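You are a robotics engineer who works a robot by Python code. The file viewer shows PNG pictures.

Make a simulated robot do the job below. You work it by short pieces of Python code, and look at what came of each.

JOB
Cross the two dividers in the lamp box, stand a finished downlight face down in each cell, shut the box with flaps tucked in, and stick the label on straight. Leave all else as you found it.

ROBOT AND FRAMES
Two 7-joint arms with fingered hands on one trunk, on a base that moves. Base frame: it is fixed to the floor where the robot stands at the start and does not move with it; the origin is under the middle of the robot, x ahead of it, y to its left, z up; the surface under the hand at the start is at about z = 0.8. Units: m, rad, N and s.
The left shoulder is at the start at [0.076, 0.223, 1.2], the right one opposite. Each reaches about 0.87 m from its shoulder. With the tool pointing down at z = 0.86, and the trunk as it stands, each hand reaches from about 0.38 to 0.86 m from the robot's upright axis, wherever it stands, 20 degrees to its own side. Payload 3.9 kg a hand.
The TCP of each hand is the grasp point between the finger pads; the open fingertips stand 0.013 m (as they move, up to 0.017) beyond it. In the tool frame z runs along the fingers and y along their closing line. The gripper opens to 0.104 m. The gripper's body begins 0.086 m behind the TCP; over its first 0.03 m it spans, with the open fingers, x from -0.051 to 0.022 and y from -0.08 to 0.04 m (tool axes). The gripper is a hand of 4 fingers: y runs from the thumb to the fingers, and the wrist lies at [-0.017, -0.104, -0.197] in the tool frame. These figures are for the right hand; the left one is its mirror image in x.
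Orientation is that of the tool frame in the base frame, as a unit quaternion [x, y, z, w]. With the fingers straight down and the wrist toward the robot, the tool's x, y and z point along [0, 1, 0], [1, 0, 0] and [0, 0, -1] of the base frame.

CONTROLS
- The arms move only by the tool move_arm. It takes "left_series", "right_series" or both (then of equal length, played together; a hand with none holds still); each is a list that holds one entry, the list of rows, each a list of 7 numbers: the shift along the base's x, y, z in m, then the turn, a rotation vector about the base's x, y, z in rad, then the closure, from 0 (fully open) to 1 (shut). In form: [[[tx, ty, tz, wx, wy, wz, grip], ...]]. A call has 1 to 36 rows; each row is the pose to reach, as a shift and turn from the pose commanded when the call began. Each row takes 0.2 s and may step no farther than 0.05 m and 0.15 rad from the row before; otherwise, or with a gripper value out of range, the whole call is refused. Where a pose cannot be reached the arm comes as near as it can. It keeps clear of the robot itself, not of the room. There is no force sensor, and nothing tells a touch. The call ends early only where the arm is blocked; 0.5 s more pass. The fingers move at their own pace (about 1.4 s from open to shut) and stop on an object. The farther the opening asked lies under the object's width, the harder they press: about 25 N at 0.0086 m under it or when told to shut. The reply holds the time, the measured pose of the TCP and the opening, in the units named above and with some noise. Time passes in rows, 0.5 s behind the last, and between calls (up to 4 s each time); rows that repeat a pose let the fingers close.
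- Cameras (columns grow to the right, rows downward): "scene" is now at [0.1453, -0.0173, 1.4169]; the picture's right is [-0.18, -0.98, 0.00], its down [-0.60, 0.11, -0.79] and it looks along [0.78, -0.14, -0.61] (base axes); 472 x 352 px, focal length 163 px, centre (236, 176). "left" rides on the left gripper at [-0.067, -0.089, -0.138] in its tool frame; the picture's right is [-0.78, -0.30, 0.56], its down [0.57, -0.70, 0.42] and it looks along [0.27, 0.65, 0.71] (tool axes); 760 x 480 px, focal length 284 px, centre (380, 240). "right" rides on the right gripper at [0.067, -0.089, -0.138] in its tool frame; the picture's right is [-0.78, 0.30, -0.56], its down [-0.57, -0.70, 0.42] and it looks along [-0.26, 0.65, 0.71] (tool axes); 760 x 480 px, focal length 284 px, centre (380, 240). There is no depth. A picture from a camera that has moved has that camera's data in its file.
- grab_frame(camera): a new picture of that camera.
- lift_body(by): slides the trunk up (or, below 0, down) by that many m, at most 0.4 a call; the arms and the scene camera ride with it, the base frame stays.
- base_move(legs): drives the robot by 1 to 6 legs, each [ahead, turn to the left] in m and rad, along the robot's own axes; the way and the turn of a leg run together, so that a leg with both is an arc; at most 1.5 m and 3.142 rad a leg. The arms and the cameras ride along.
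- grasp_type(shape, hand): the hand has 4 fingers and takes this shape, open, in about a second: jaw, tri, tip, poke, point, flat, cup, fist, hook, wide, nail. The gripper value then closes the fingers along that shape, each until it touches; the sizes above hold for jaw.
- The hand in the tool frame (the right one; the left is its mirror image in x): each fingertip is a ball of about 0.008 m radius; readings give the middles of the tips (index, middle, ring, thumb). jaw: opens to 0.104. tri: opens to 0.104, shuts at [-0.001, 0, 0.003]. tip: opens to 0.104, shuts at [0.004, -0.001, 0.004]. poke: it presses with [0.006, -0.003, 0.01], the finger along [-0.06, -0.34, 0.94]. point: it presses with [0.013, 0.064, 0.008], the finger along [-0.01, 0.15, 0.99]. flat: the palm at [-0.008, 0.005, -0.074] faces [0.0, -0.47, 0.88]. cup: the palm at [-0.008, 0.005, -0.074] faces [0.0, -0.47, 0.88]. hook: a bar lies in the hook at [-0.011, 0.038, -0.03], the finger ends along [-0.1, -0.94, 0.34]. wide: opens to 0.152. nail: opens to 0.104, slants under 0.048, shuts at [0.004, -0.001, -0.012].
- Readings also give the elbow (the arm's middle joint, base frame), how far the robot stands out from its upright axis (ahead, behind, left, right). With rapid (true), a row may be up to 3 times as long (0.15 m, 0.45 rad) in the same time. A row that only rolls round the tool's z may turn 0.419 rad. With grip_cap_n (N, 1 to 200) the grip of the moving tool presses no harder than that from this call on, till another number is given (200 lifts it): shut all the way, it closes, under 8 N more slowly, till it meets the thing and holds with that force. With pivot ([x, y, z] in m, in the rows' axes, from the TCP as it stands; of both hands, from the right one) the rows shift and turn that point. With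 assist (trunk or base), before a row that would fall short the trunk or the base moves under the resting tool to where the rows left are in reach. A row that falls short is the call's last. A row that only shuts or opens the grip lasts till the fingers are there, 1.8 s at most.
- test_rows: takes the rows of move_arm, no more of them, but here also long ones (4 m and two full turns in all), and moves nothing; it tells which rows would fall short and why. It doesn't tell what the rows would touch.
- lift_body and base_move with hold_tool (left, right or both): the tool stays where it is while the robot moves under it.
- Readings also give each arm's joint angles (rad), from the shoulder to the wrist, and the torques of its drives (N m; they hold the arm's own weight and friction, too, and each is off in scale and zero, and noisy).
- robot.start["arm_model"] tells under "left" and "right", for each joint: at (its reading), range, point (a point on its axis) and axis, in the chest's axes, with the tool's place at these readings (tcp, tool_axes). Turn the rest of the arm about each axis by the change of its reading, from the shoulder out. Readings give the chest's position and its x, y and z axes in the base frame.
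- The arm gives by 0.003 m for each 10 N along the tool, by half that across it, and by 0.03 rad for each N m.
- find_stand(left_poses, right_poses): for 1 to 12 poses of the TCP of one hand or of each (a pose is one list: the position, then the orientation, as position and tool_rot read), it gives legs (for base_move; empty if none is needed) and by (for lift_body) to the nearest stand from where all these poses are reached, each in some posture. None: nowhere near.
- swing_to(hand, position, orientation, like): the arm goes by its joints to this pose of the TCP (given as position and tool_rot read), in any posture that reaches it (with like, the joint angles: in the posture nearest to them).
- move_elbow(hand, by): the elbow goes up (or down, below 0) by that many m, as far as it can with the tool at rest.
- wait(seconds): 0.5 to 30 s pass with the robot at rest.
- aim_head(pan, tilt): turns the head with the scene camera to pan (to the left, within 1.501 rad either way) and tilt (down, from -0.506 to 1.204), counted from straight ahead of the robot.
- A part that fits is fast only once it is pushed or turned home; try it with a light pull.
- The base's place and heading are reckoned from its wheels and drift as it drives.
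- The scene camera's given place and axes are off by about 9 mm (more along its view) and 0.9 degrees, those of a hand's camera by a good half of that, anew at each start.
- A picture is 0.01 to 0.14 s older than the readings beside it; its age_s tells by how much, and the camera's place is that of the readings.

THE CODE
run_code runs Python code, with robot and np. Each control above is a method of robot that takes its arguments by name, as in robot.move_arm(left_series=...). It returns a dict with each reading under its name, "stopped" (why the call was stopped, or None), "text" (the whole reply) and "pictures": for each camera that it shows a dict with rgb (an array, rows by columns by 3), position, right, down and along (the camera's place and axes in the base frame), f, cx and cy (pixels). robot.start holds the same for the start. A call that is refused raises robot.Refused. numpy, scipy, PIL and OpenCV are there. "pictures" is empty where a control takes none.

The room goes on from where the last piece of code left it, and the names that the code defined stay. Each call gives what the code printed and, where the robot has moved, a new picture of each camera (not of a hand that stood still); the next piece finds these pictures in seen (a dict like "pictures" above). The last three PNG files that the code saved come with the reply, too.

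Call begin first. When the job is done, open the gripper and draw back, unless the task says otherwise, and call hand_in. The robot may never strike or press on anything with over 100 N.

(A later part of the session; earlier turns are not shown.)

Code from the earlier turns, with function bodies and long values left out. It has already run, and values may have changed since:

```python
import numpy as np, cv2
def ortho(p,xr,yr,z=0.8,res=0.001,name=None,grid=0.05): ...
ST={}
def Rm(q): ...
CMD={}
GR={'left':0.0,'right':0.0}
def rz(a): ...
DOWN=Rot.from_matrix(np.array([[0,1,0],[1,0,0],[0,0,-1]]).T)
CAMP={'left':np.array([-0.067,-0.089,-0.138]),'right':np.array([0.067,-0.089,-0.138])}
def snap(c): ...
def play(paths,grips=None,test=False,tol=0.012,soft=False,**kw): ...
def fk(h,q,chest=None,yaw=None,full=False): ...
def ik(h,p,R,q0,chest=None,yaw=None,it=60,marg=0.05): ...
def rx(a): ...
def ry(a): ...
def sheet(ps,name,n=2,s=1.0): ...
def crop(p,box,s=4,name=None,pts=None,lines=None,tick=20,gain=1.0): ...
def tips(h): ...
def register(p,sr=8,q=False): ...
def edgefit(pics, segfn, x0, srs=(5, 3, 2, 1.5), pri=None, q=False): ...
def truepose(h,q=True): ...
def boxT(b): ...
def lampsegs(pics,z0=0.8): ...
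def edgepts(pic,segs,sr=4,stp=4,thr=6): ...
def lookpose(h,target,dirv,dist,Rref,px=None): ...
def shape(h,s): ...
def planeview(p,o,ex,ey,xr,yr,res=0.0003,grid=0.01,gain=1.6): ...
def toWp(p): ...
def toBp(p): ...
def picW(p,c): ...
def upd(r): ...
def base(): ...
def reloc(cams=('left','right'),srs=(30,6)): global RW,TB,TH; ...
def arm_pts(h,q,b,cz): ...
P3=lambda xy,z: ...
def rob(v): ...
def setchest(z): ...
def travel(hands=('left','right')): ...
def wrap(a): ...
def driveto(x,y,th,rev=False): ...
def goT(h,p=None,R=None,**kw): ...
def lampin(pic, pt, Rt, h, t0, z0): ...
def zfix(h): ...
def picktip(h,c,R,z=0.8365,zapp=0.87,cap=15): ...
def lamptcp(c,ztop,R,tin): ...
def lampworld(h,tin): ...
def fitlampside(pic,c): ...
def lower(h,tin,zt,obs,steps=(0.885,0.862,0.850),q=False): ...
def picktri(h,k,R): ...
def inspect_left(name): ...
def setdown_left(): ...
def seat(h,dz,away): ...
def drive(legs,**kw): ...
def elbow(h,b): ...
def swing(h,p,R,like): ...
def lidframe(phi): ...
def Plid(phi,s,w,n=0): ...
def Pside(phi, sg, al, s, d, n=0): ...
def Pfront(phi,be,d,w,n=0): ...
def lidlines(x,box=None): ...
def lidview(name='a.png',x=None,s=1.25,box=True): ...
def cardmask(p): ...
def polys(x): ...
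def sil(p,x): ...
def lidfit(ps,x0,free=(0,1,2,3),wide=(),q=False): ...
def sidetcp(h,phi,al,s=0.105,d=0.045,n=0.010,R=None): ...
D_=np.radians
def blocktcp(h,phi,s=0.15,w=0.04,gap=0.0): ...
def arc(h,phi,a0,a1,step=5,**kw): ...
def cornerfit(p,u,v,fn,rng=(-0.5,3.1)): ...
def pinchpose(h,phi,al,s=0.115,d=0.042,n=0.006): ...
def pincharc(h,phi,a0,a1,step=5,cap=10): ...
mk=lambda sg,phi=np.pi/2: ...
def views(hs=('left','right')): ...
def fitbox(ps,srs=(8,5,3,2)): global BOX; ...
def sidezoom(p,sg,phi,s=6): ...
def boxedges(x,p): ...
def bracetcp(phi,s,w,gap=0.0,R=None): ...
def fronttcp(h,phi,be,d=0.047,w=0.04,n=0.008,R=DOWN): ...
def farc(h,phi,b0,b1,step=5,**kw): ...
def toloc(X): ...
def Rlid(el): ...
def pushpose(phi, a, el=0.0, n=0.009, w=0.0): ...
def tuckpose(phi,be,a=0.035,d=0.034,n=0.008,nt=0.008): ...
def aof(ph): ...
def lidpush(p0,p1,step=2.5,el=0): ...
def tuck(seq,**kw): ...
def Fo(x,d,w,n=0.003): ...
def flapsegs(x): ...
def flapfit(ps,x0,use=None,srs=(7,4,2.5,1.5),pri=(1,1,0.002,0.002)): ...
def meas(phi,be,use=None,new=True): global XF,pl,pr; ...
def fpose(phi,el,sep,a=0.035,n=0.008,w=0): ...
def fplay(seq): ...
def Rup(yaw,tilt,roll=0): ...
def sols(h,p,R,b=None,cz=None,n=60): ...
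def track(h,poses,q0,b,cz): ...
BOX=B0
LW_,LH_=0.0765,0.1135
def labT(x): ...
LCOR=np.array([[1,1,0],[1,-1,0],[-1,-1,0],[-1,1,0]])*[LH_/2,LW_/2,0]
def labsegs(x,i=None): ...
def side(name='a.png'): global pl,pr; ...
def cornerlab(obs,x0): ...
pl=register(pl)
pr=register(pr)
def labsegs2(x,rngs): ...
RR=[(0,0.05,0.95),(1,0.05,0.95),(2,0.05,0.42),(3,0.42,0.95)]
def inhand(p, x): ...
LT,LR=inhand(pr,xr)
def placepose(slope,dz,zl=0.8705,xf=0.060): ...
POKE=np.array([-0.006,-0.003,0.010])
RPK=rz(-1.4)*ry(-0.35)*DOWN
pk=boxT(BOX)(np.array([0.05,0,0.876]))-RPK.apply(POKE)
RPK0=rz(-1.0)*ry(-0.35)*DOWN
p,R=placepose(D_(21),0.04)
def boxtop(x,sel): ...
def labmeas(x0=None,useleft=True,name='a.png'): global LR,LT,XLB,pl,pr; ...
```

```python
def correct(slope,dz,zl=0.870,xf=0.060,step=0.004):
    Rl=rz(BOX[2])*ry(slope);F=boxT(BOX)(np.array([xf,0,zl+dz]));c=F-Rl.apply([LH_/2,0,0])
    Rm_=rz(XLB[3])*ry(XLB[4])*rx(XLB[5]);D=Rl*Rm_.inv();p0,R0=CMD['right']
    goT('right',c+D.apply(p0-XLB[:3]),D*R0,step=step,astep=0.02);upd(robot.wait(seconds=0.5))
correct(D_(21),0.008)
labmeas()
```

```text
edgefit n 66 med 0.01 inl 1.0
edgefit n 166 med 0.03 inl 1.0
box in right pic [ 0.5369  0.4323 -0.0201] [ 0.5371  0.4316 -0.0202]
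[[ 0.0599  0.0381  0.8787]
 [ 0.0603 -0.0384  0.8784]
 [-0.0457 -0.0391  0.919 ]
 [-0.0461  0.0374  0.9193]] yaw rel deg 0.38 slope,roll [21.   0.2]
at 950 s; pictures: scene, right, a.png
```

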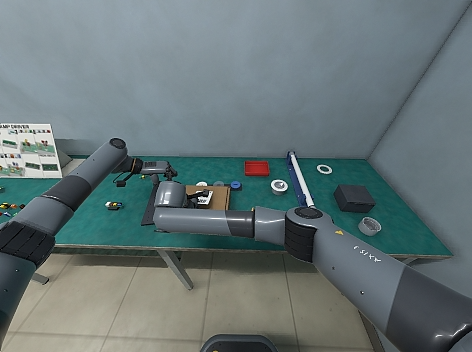

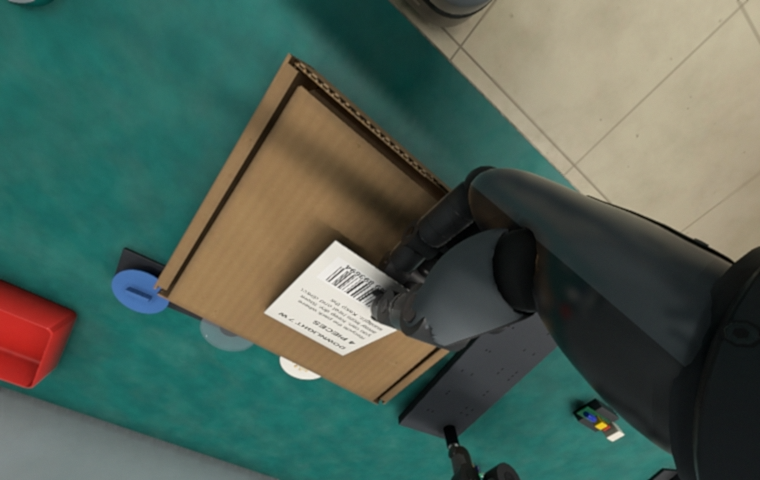

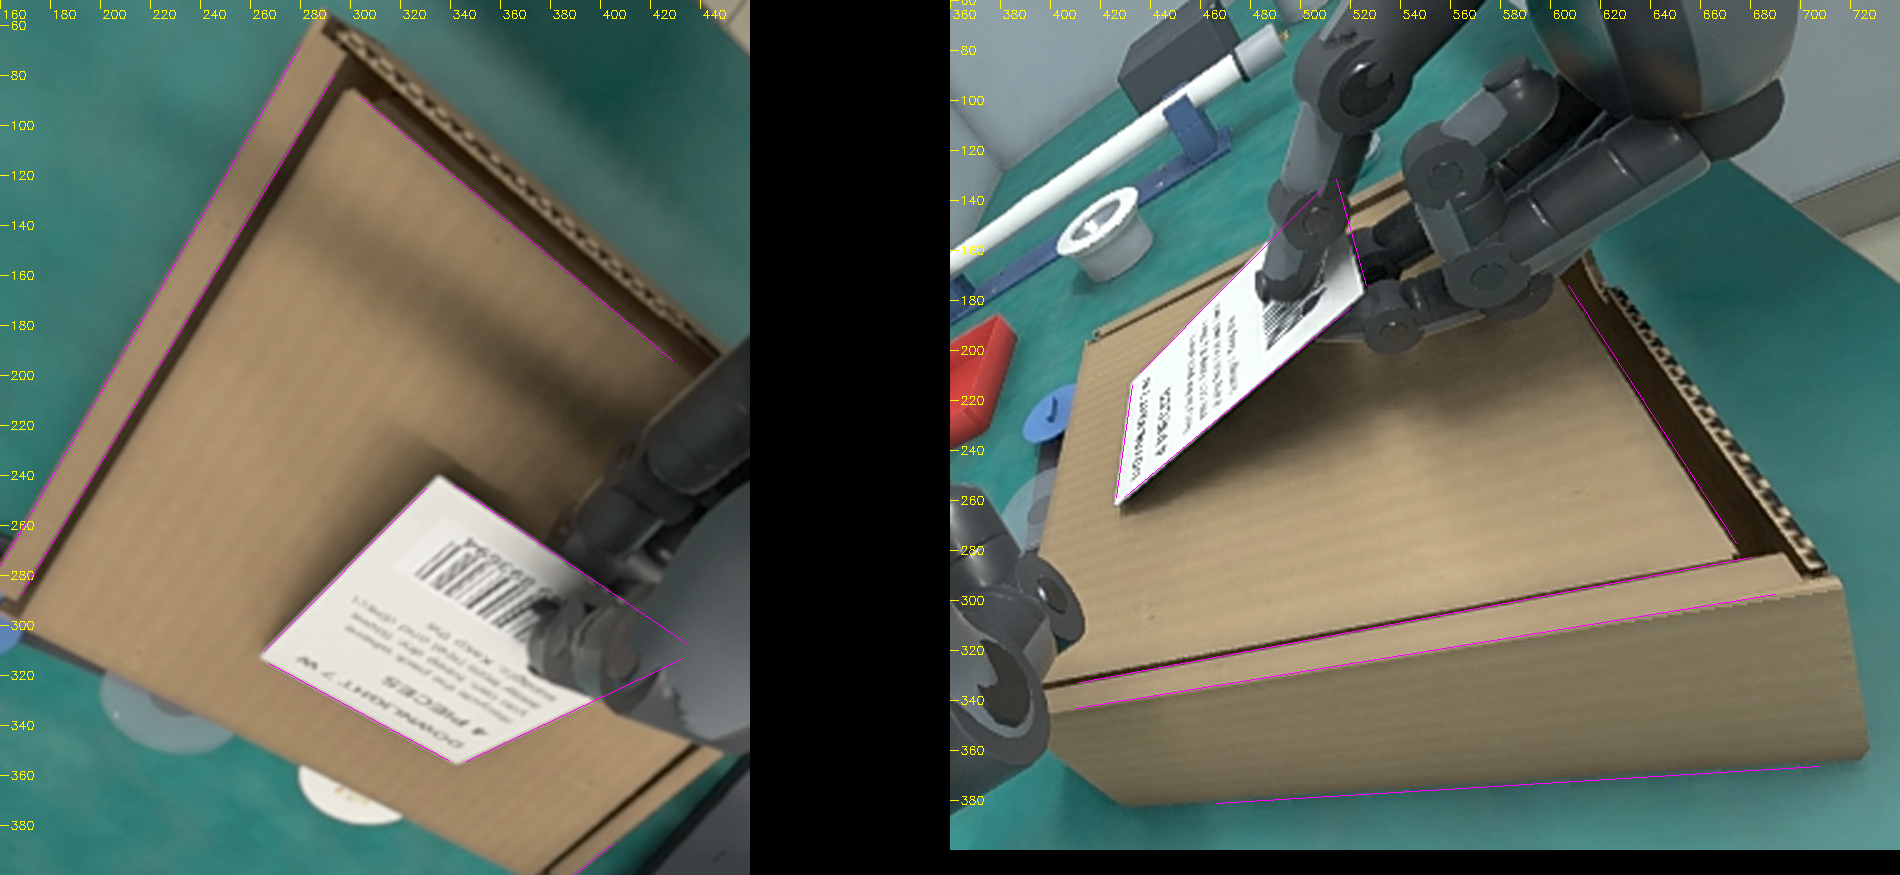

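```python
correct(D_(21),0.0,step=0.002)
labmeas();print(LT,LR.as_rotvec())
```

```text
edgefit n 68 med 0.01 inl 1.0
edgefit n 171 med 0.02 inl 1.0
box in right pic [ 0.5371  0.432  -0.0199] [ 0.5371  0.4316 -0.0202]
[[ 0.062   0.0373  0.8722]
 [ 0.0619 -0.0392  0.8738]
 [-0.0454 -0.0382  0.9109]
 [-0.0452  0.0383  0.9093]] yaw rel deg -0.54 slope,roll [19.1 -1.3]
[ 0.008  -0.0059  0.04  ] [ 1.2963 -1.3287  1.0827]
at 952 s; pictures: scene, right, a.png
```

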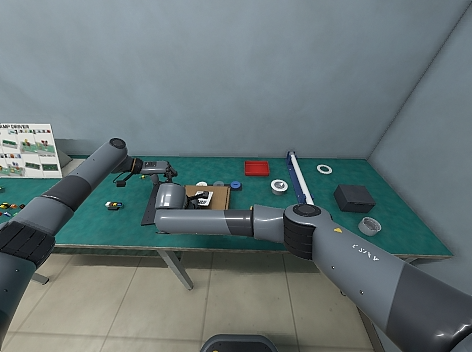

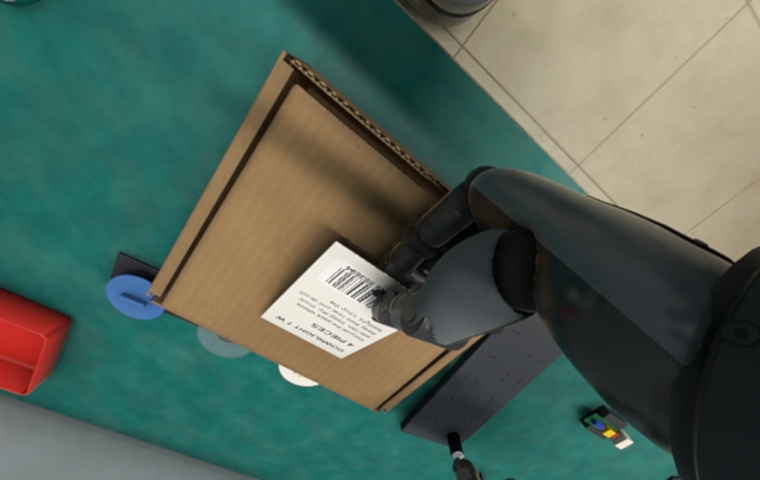

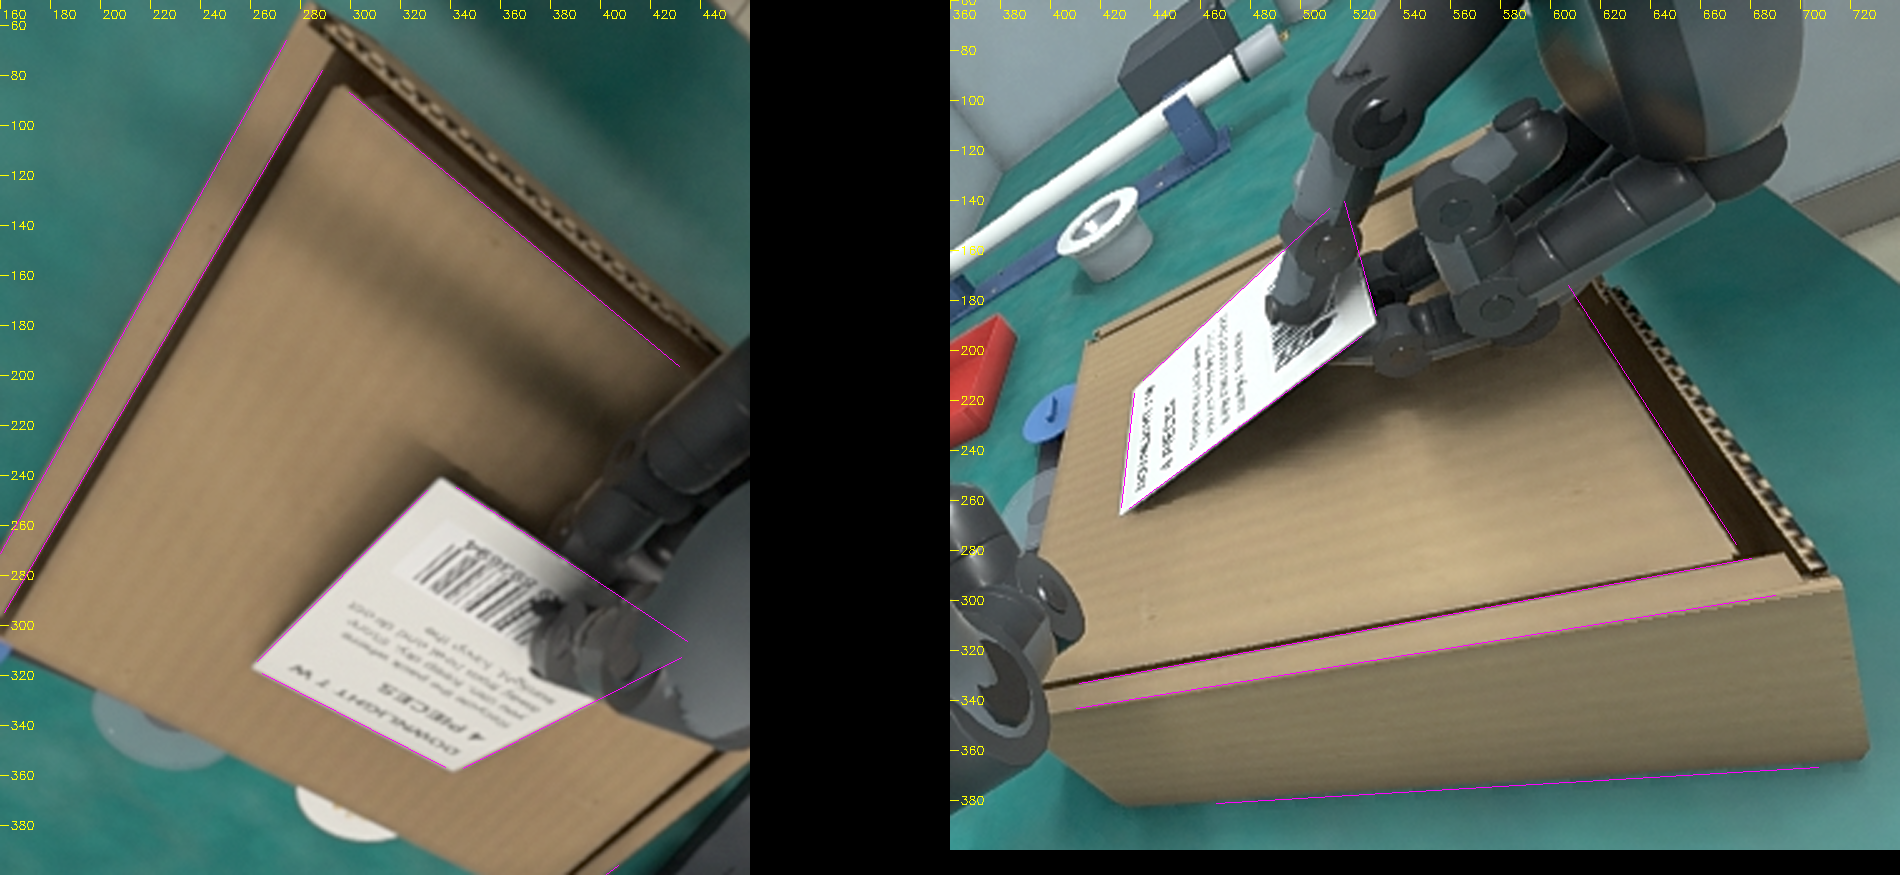

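```python
PB=np.array(ST['left_fingertips'][0]);print(PB)
def pokep(xl,w,z,R=None): 
    R=RPK if R is None else R
    return boxT(BOX)(np.array([xl,w,z]))-R.apply(PB)
goT('left',pokep(0.056,0.05,0.93),RPK,step=0.015,astep=0.04)
goT('left',pokep(0.054,0.004,0.915),RPK,step=0.01)
goT('left',pokep(0.054,0.004,0.891),RPK,step=0.005)
upd(robot.wait(seconds=0.5))
print(toloc(tips('left')[0]),ST['left_joint angles'])
pr=register(snap('right'));pl=register(snap('left'))
pt,Rt,_=truepose('left');print(toloc(pt+Rt.apply(ST['left_fingertips'][0])))
sheet([crop(pr,(220,220,460,440),4,gain=1.4),crop(pl,(340,130,580,350),4,gain=1.4)],'a.png')
```

```text
[-0.0061 -0.0094 -0.0011]
[0.0536 0.0037 0.8901] [0.904, 0.616, -0.639, 0.846, 1.951, -1.239, -1.429]
reg n 53 dp mm [-0.8  2.5  1.9] med 0.28
reg n 24 dp mm [-0.9 -0.9 -1.7] med 0.13
[0.0531 0.0034 0.889 ]
at 957 s; pictures: scene, left, a.png
```

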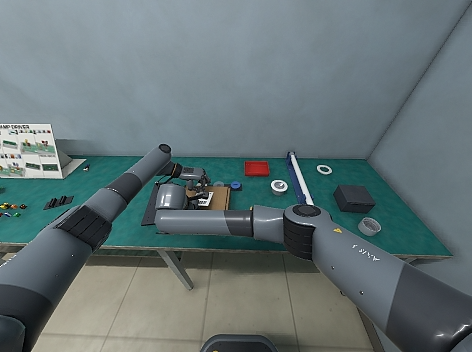

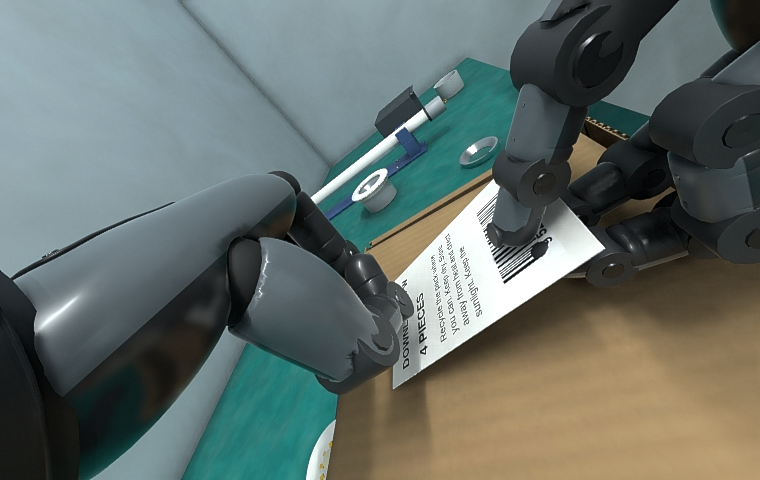

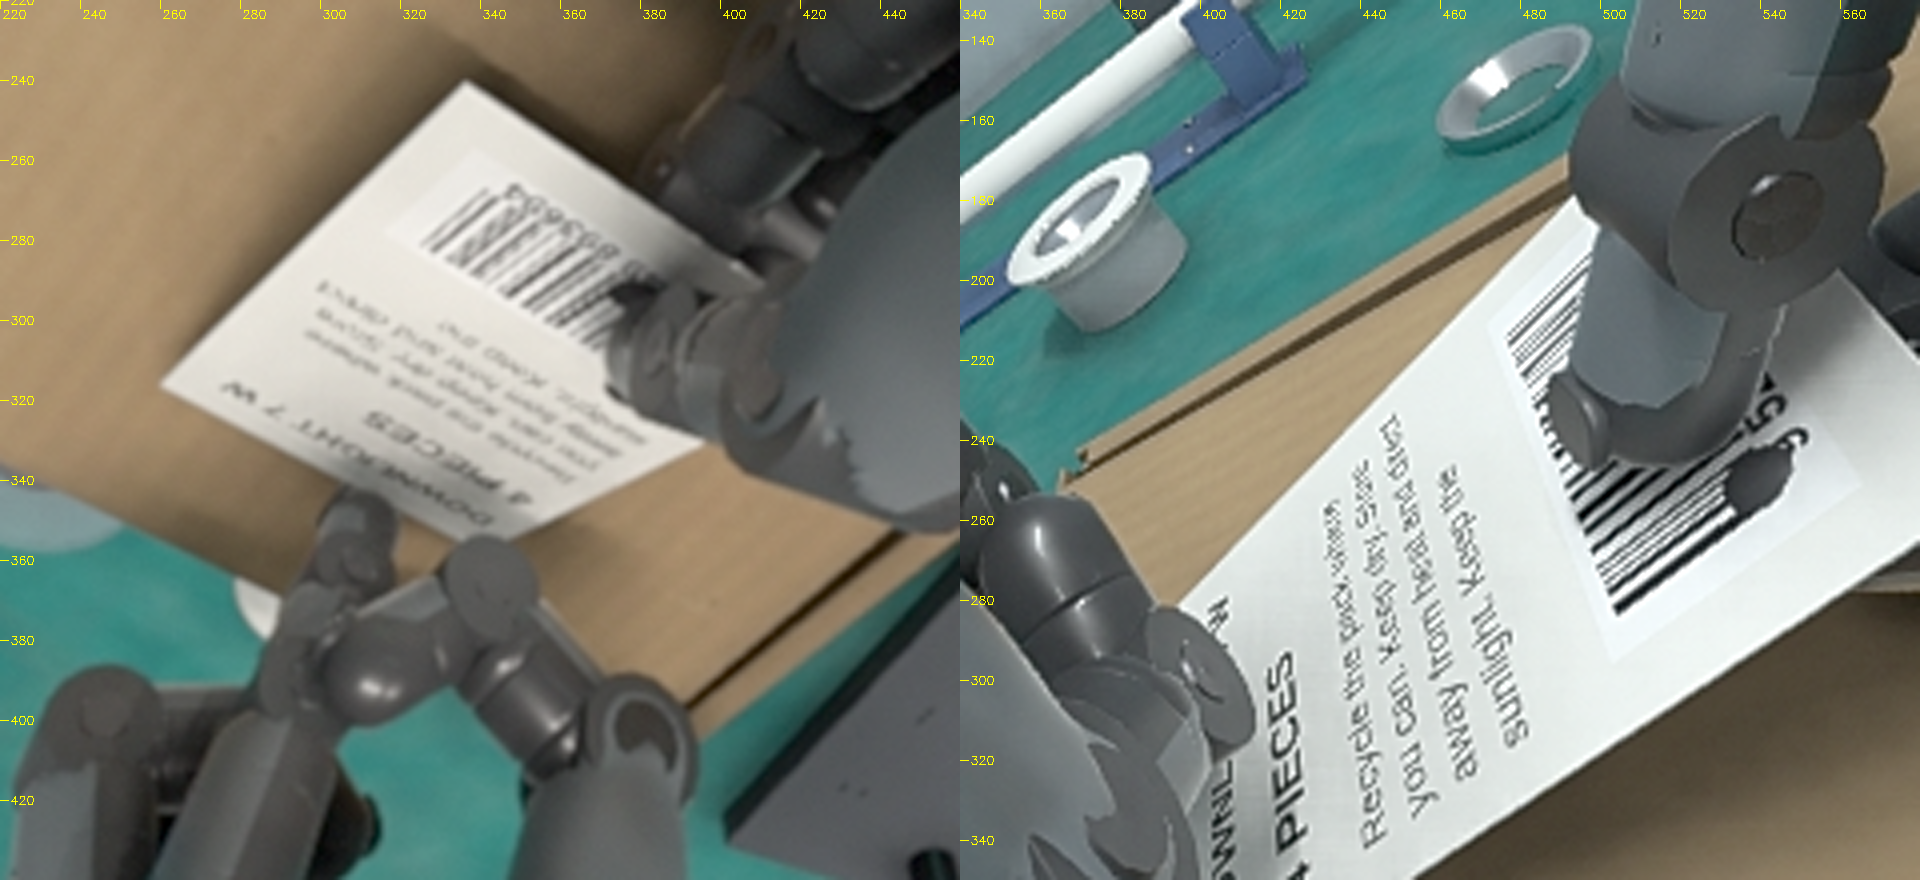

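```python
goT('left',pokep(0.054,0.004,0.8835),RPK,step=0.0015)
upd(robot.wait(seconds=0.5))
print(toloc(tips('left')[0]),ST['left_fingertips'][0],ST['left_joint torques'])
pt,Rt,_=truepose('left');print(toloc(pt+Rt.apply(ST['left_fingertips'][0])))
RR0=RR;RR=[(0,0.6,0.95),(1,0.05,0.95),(2,0.05,0.42),(3,0.42,0.8)]
def two(name='a.png'):
    global pl,pr
    pr=register(snap('right'),q=True);pl=register(snap('left'),q=True)
    sheet([crop(pr,(220,200,460,420),4,gain=1.4),crop(pl,(350,130,670,423),3,gain=1.4)],name)
two()
x=edgefit([pr],lambda x,i:labsegs2(x,RR),XLB,(4,3,2,1.5));print(np.array([toloc(c) for c in labT(x)(LCOR)]))
```

```text
[0.0558 0.0023 0.8826] [-0.0058, -0.0077, -0.0005] [17.73, 7.0, 4.17, 4.15, 0.58, 0.12, -0.11]
[0.0545 0.0011 0.8827]
edgefit n 52 med 0.01 inl 1.0
[[ 0.0615  0.0365  0.8722]
 [ 0.0607 -0.04    0.8726]
 [-0.0463 -0.0385  0.9107]
 [-0.0454  0.038   0.9103]]
at 959 s; pictures: scene, left, a.png
```

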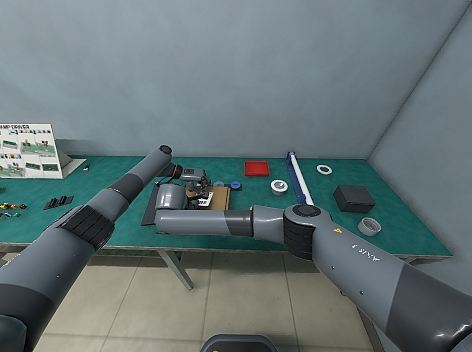

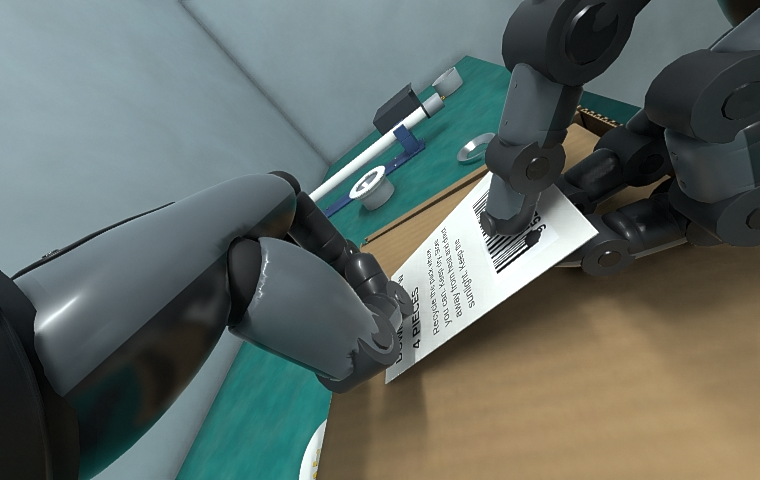

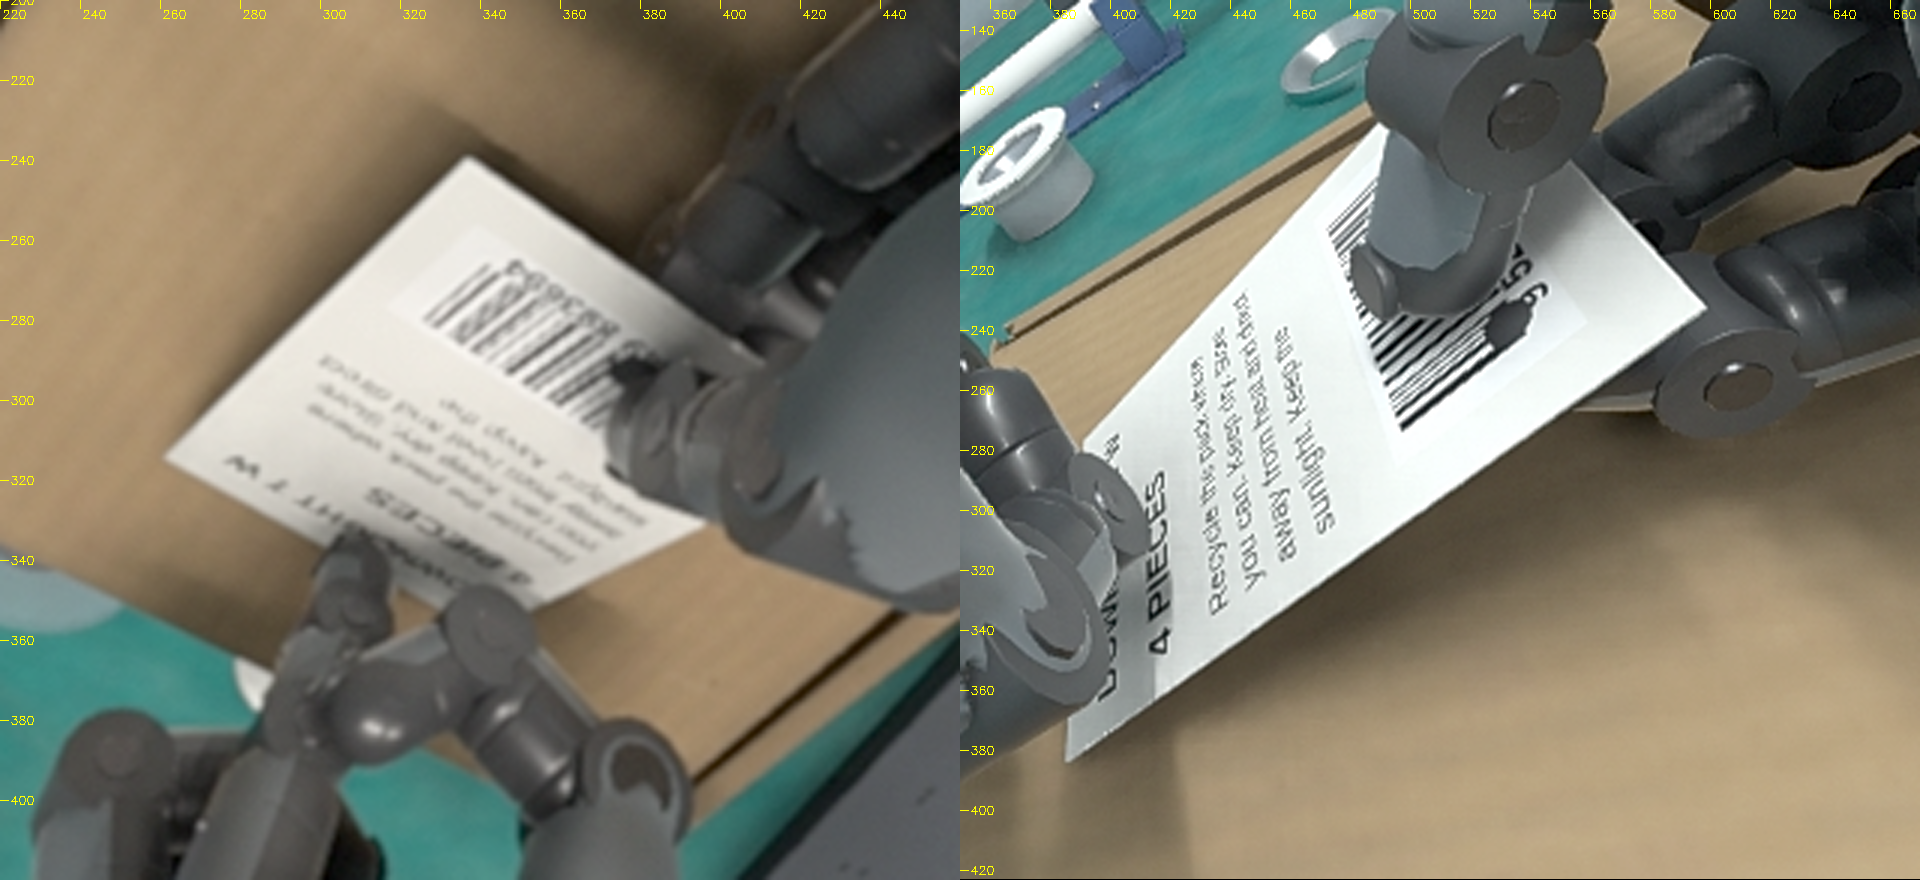

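```python
p0,R0=CMD['right'];up=-R0.apply([0,1,0])
play({'right':[(p0+up*a,R0) for a in(0.001,0.002,0.0035,0.0045,0.0045)]},{'right':0.9})
upd(robot.wait(seconds=0.5));print(ST['right_width'],ST['right_fingertips'],ST['left_fingertips'][0])
two()
x=edgefit([pr],lambda x,i:labsegs2(x,RR),x,(4,3,2,1.5));print(np.array([toloc(c) for c in labT(x)(LCOR)]))
```

```text
0.0087 [[0.0075, 0.013, 0.0047], [-0.0111, 0.0136, 0.0034], [-0.0301, -0.0072, -0.0556], [0.0001, -0.0141, 0.0032]] [-0.0072, 0.0001, 0.0027]
edgefit n 50 med 0.01 inl 0.98
[[ 0.0616  0.0367  0.872 ]
 [ 0.0606 -0.0398  0.8723]
 [-0.0468 -0.0383  0.9091]
 [-0.0458  0.0382  0.9088]]
at 961 s; pictures: scene, right, a.png
```

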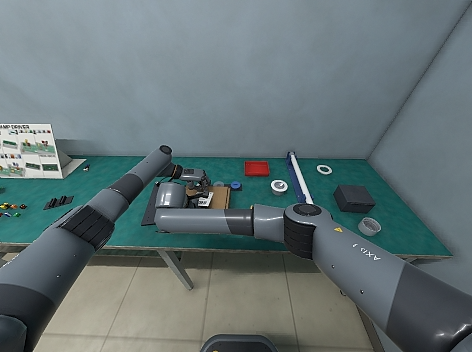

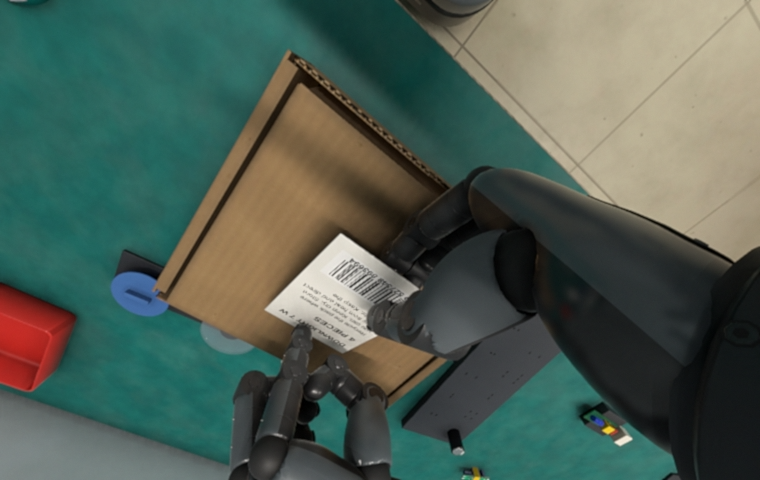

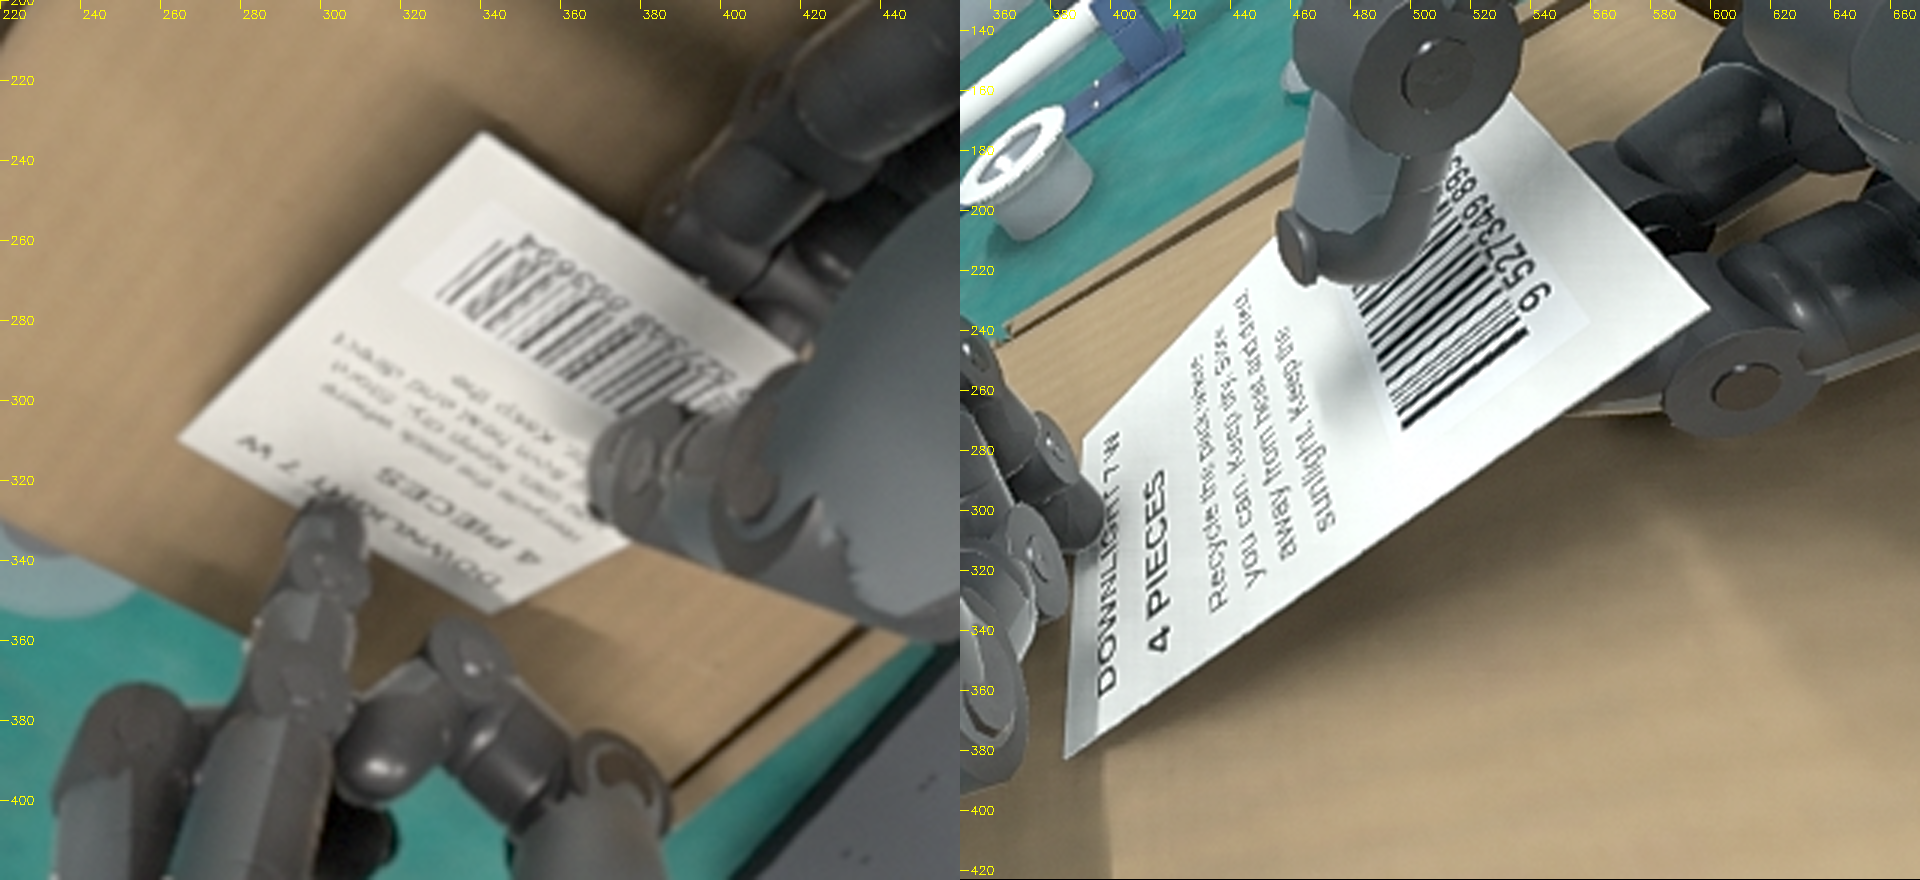

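```python
p0,R0=CMD['right'];bx=rz(BOX[2]).apply([1,0,0])
goT('right',p0-0.04*bx,R0,step=0.002)
upd(robot.wait(seconds=1.0));print(ST['left_fingertips'][0],toloc(tips('left')[0]))
two()
```

```text
[-0.0072, 0.0001, 0.0027] [ 0.056  -0.0061  0.8821]
at 967 s; pictures: scene, right, a.png
```

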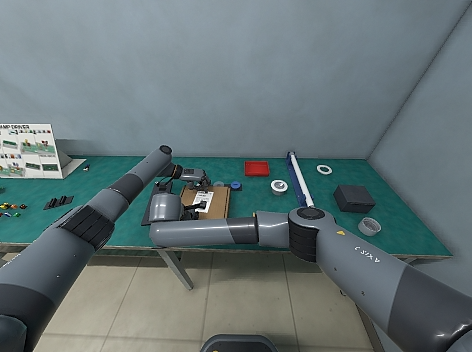

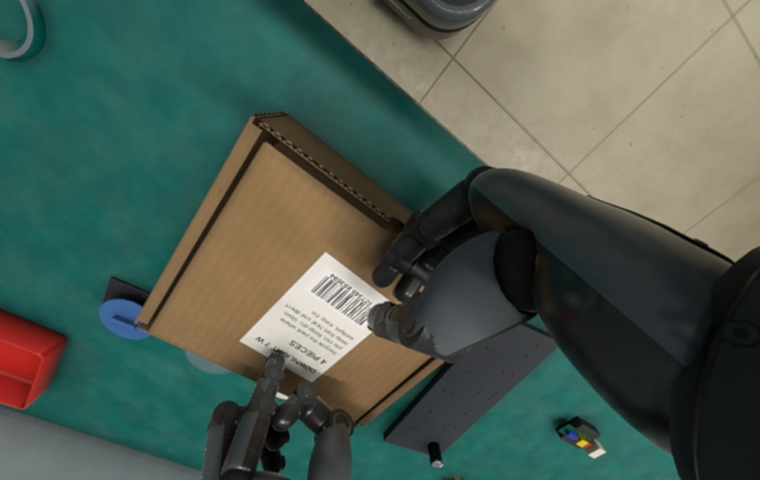

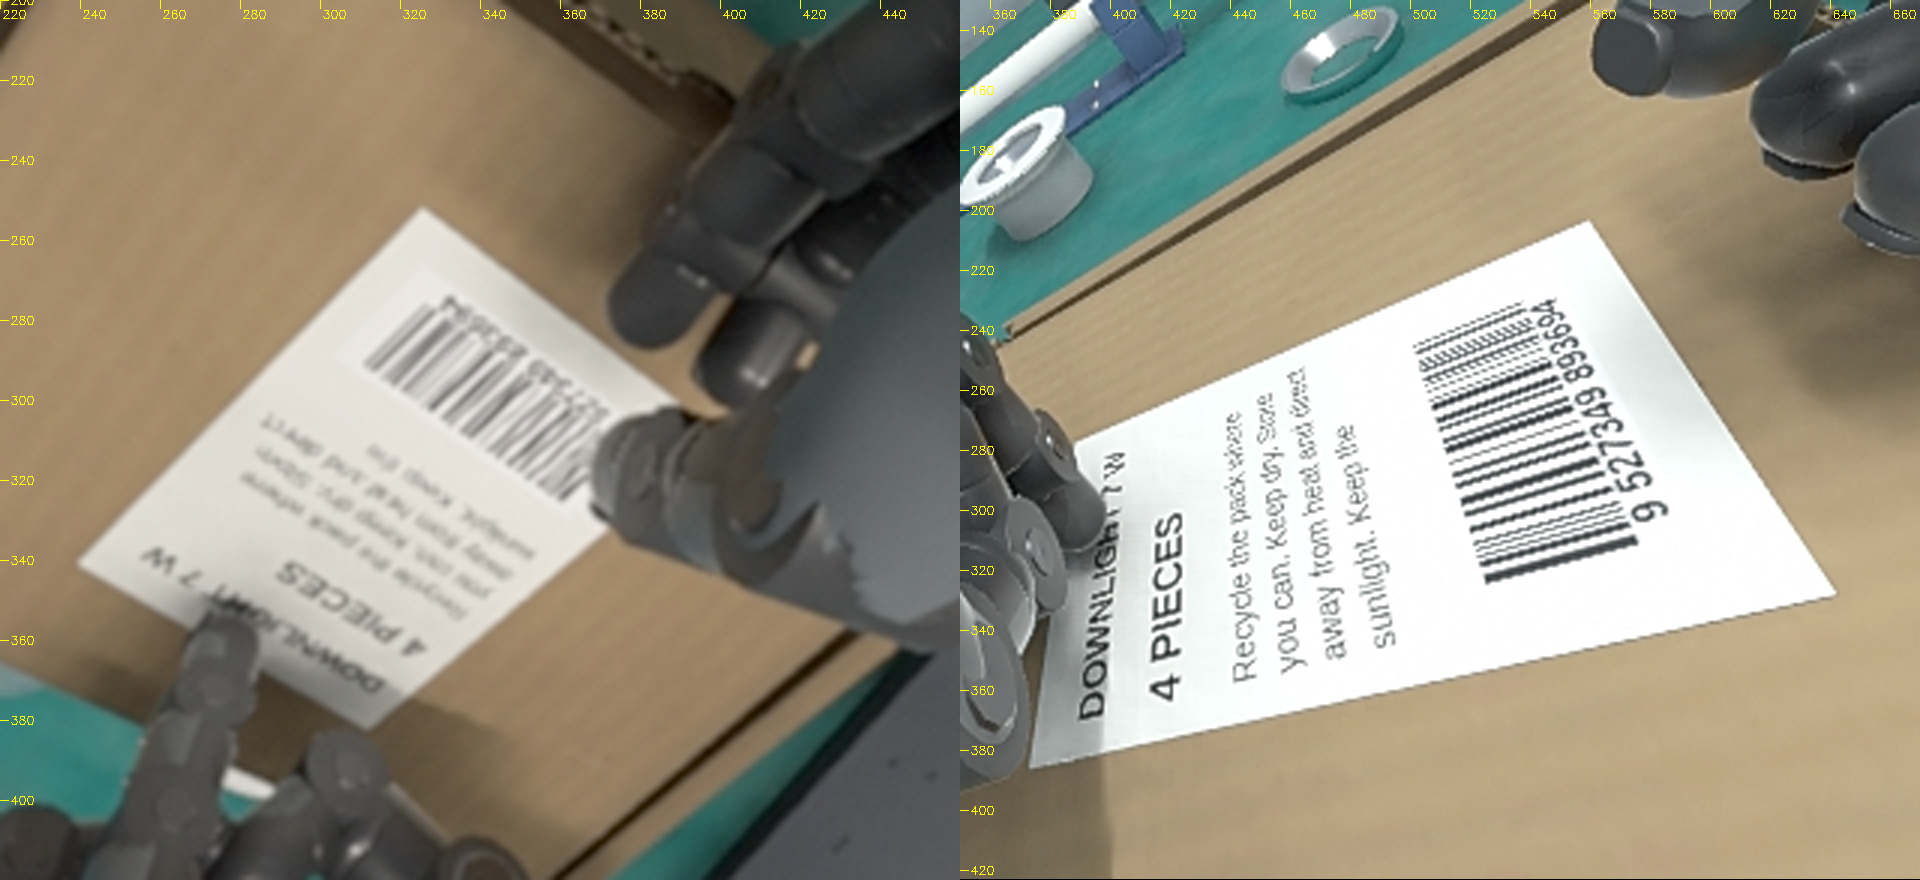

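```python
goT('left',pokep(0.054,0.004,0.91),RPK,step=0.004)
p0,R0=CMD['right'];goT('right',p0+[-0.005,0.025,0.035],R0,step=0.01)
upd(robot.wait(seconds=0.5))
RA=[(0,0.05,0.95),(1,0.05,0.95),(2,0.05,0.95),(3,0.05,0.95)]
def labcheck(name='a.png'):
    global pr,pl,XLB
    pr=register(snap('right'),q=True)
    xb=edgefit([pr],lambda x,i:boxtop(x,['Ro','Ri','F']),BOX[:3],(5,3,2,1.5))
    x0=np.r_[boxT(BOX)(np.array([0.006,0,0.8705])),BOX[2],-0.02,0]
    XLB=edgefit([pr],lambda x,i:labsegs2(x,RA),x0,(8,5,3,2,1.5))
    C=np.array([rz(-xb[2]).apply(c-[xb[0],xb[1],0]) for c in labT(XLB)(LCOR)]);print(xb,'\n',C.round(4),'yaw rel deg',np.degrees(XLB[3]-xb[2]).round(2),'slope,roll',np.degrees(XLB[4:]).round(1))
    sheet([crop(pr,(120,80,460,440),2.5,lines=list(labsegs(XLB))+list(boxtop(xb,['Ro','Ri','F'])),gain=1.3),ortho(pr,(0.42,0.66),(0.30,0.56),0.870,0.0003,grid=0.02)],name)
labcheck()
```

```text
edgefit n 132 med 0.03 inl 1.0
edgefit n 84 med 0.02 inl 1.0
[ 0.5369  0.4319 -0.0184] 
 [[ 0.0693  0.0359  0.8722]
 [ 0.063  -0.0404  0.8725]
 [-0.0501 -0.031   0.8692]
 [-0.0438  0.0452  0.8689]] yaw rel deg -4.73 slope,roll [-1.7 -0.2]
at 970 s; pictures: scene, right, left, a.png
```

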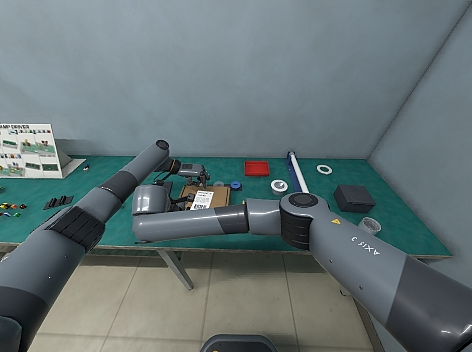

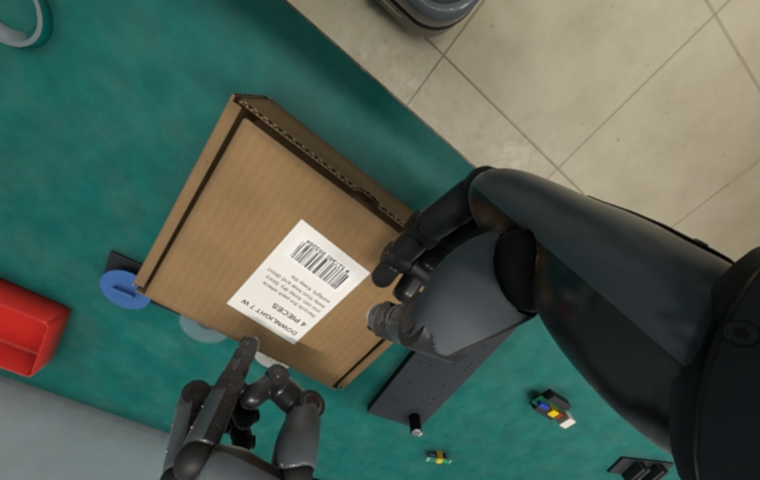

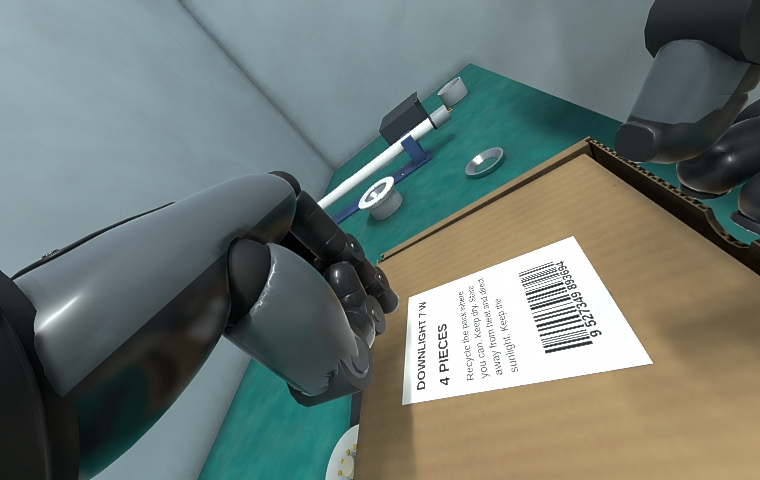

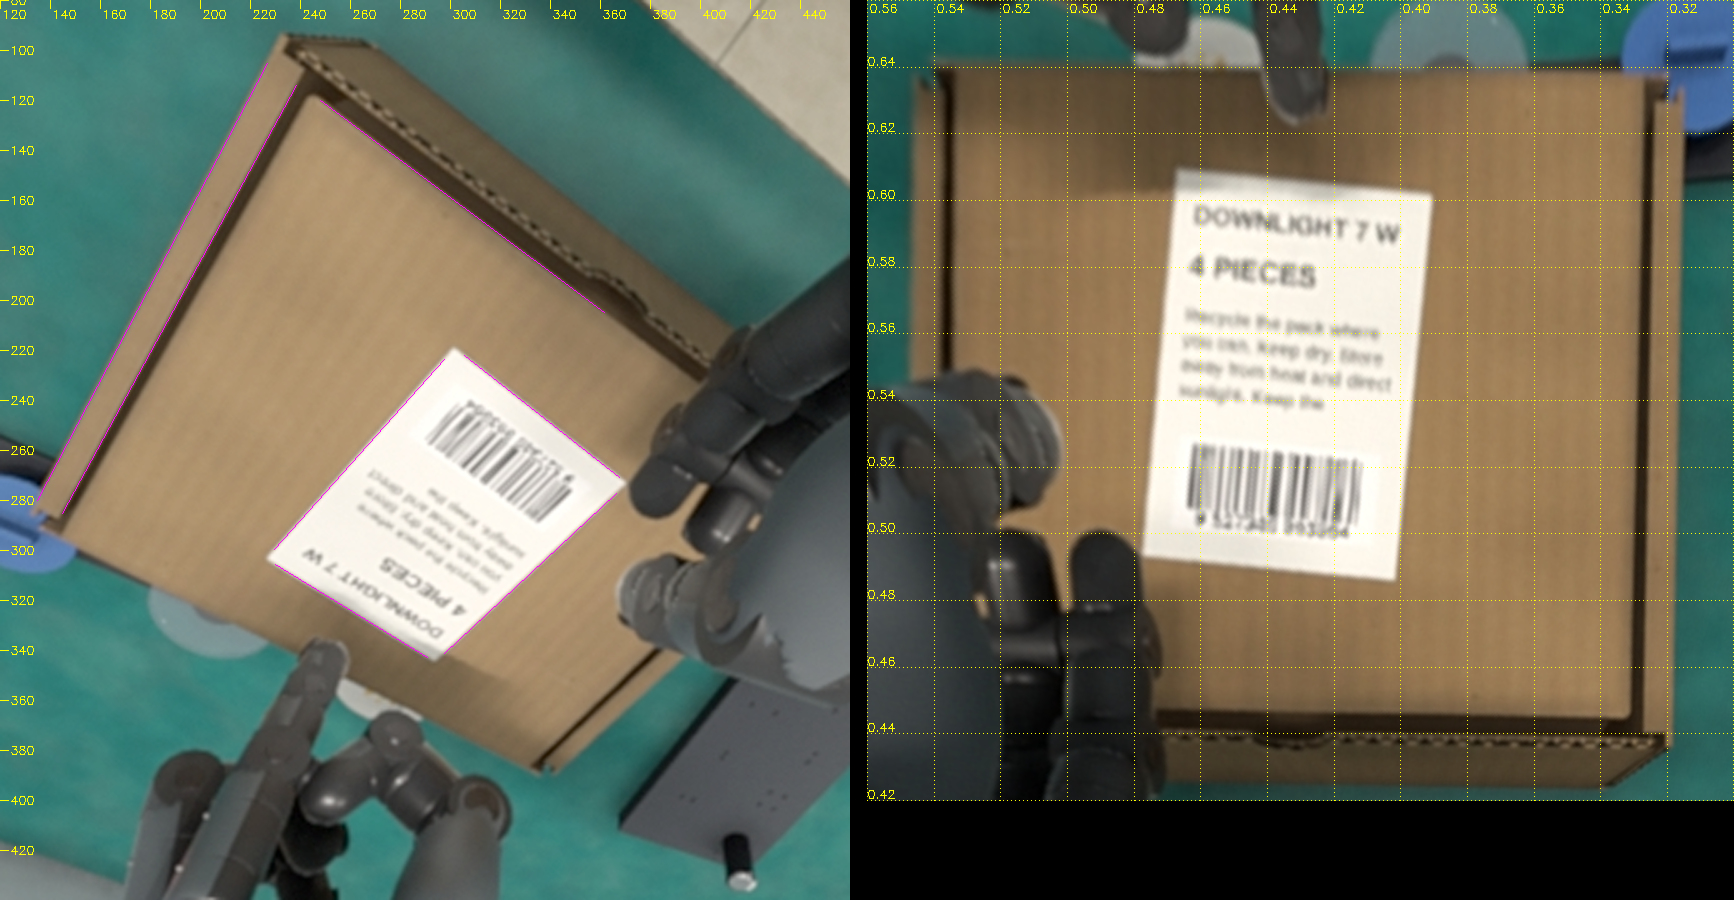

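```python
goT('left',np.array([0.585,0.53,0.925]),rz(-1.2)*ry(-0.35)*DOWN,step=0.015,astep=0.04)
p0,R0=CMD['right'];goT('right',np.array([0.47,0.42,1.04]),R0,step=0.02)
goT('right',np.array([0.55,0.2,1.06]),Rup(0.0,D_(18)))
q=np.array(ST['right_joint angles']);q2=q.copy();q2[6]+=np.pi
p2,R2=fk('right',q2);print(q,p2,np.round(R2.as_matrix().T,2))
qq,e=ik('right',p2,DOWN,q2);print(qq,e)
swing('right',p2,DOWN,qq);CMD['right']=(p2,DOWN)
shape('right','point');print(ST['right_fingertips'])
```

```text
[ 1.129  0.853 -1.215  2.068  0.726 -1.475 -1.66 ] [0.4927 0.2317 1.0201] [[ 0.01  1.   -0.  ]
 [ 1.   -0.01 -0.03]
 [-0.03 -0.   -1.  ]]
[ 1.1215  0.8604 -1.228   2.0855  0.6789 -1.4668  1.4966] 1.6299051035069977e-05
None  [0.4919 0.2321 1.0205] [ 0.2681 -0.1134  1.188 ] [1.073, 0.845, -1.175, 2.089, 0.66, -1.499, 1.463]
[[0.013, 0.0665, -0.0022], [-0.0104, -0.0075, -0.0511], [-0.0302, -0.0101, -0.0578], [0.0202, 0.032, -0.0274]]
at 981 s; pictures: scene, right, left
```

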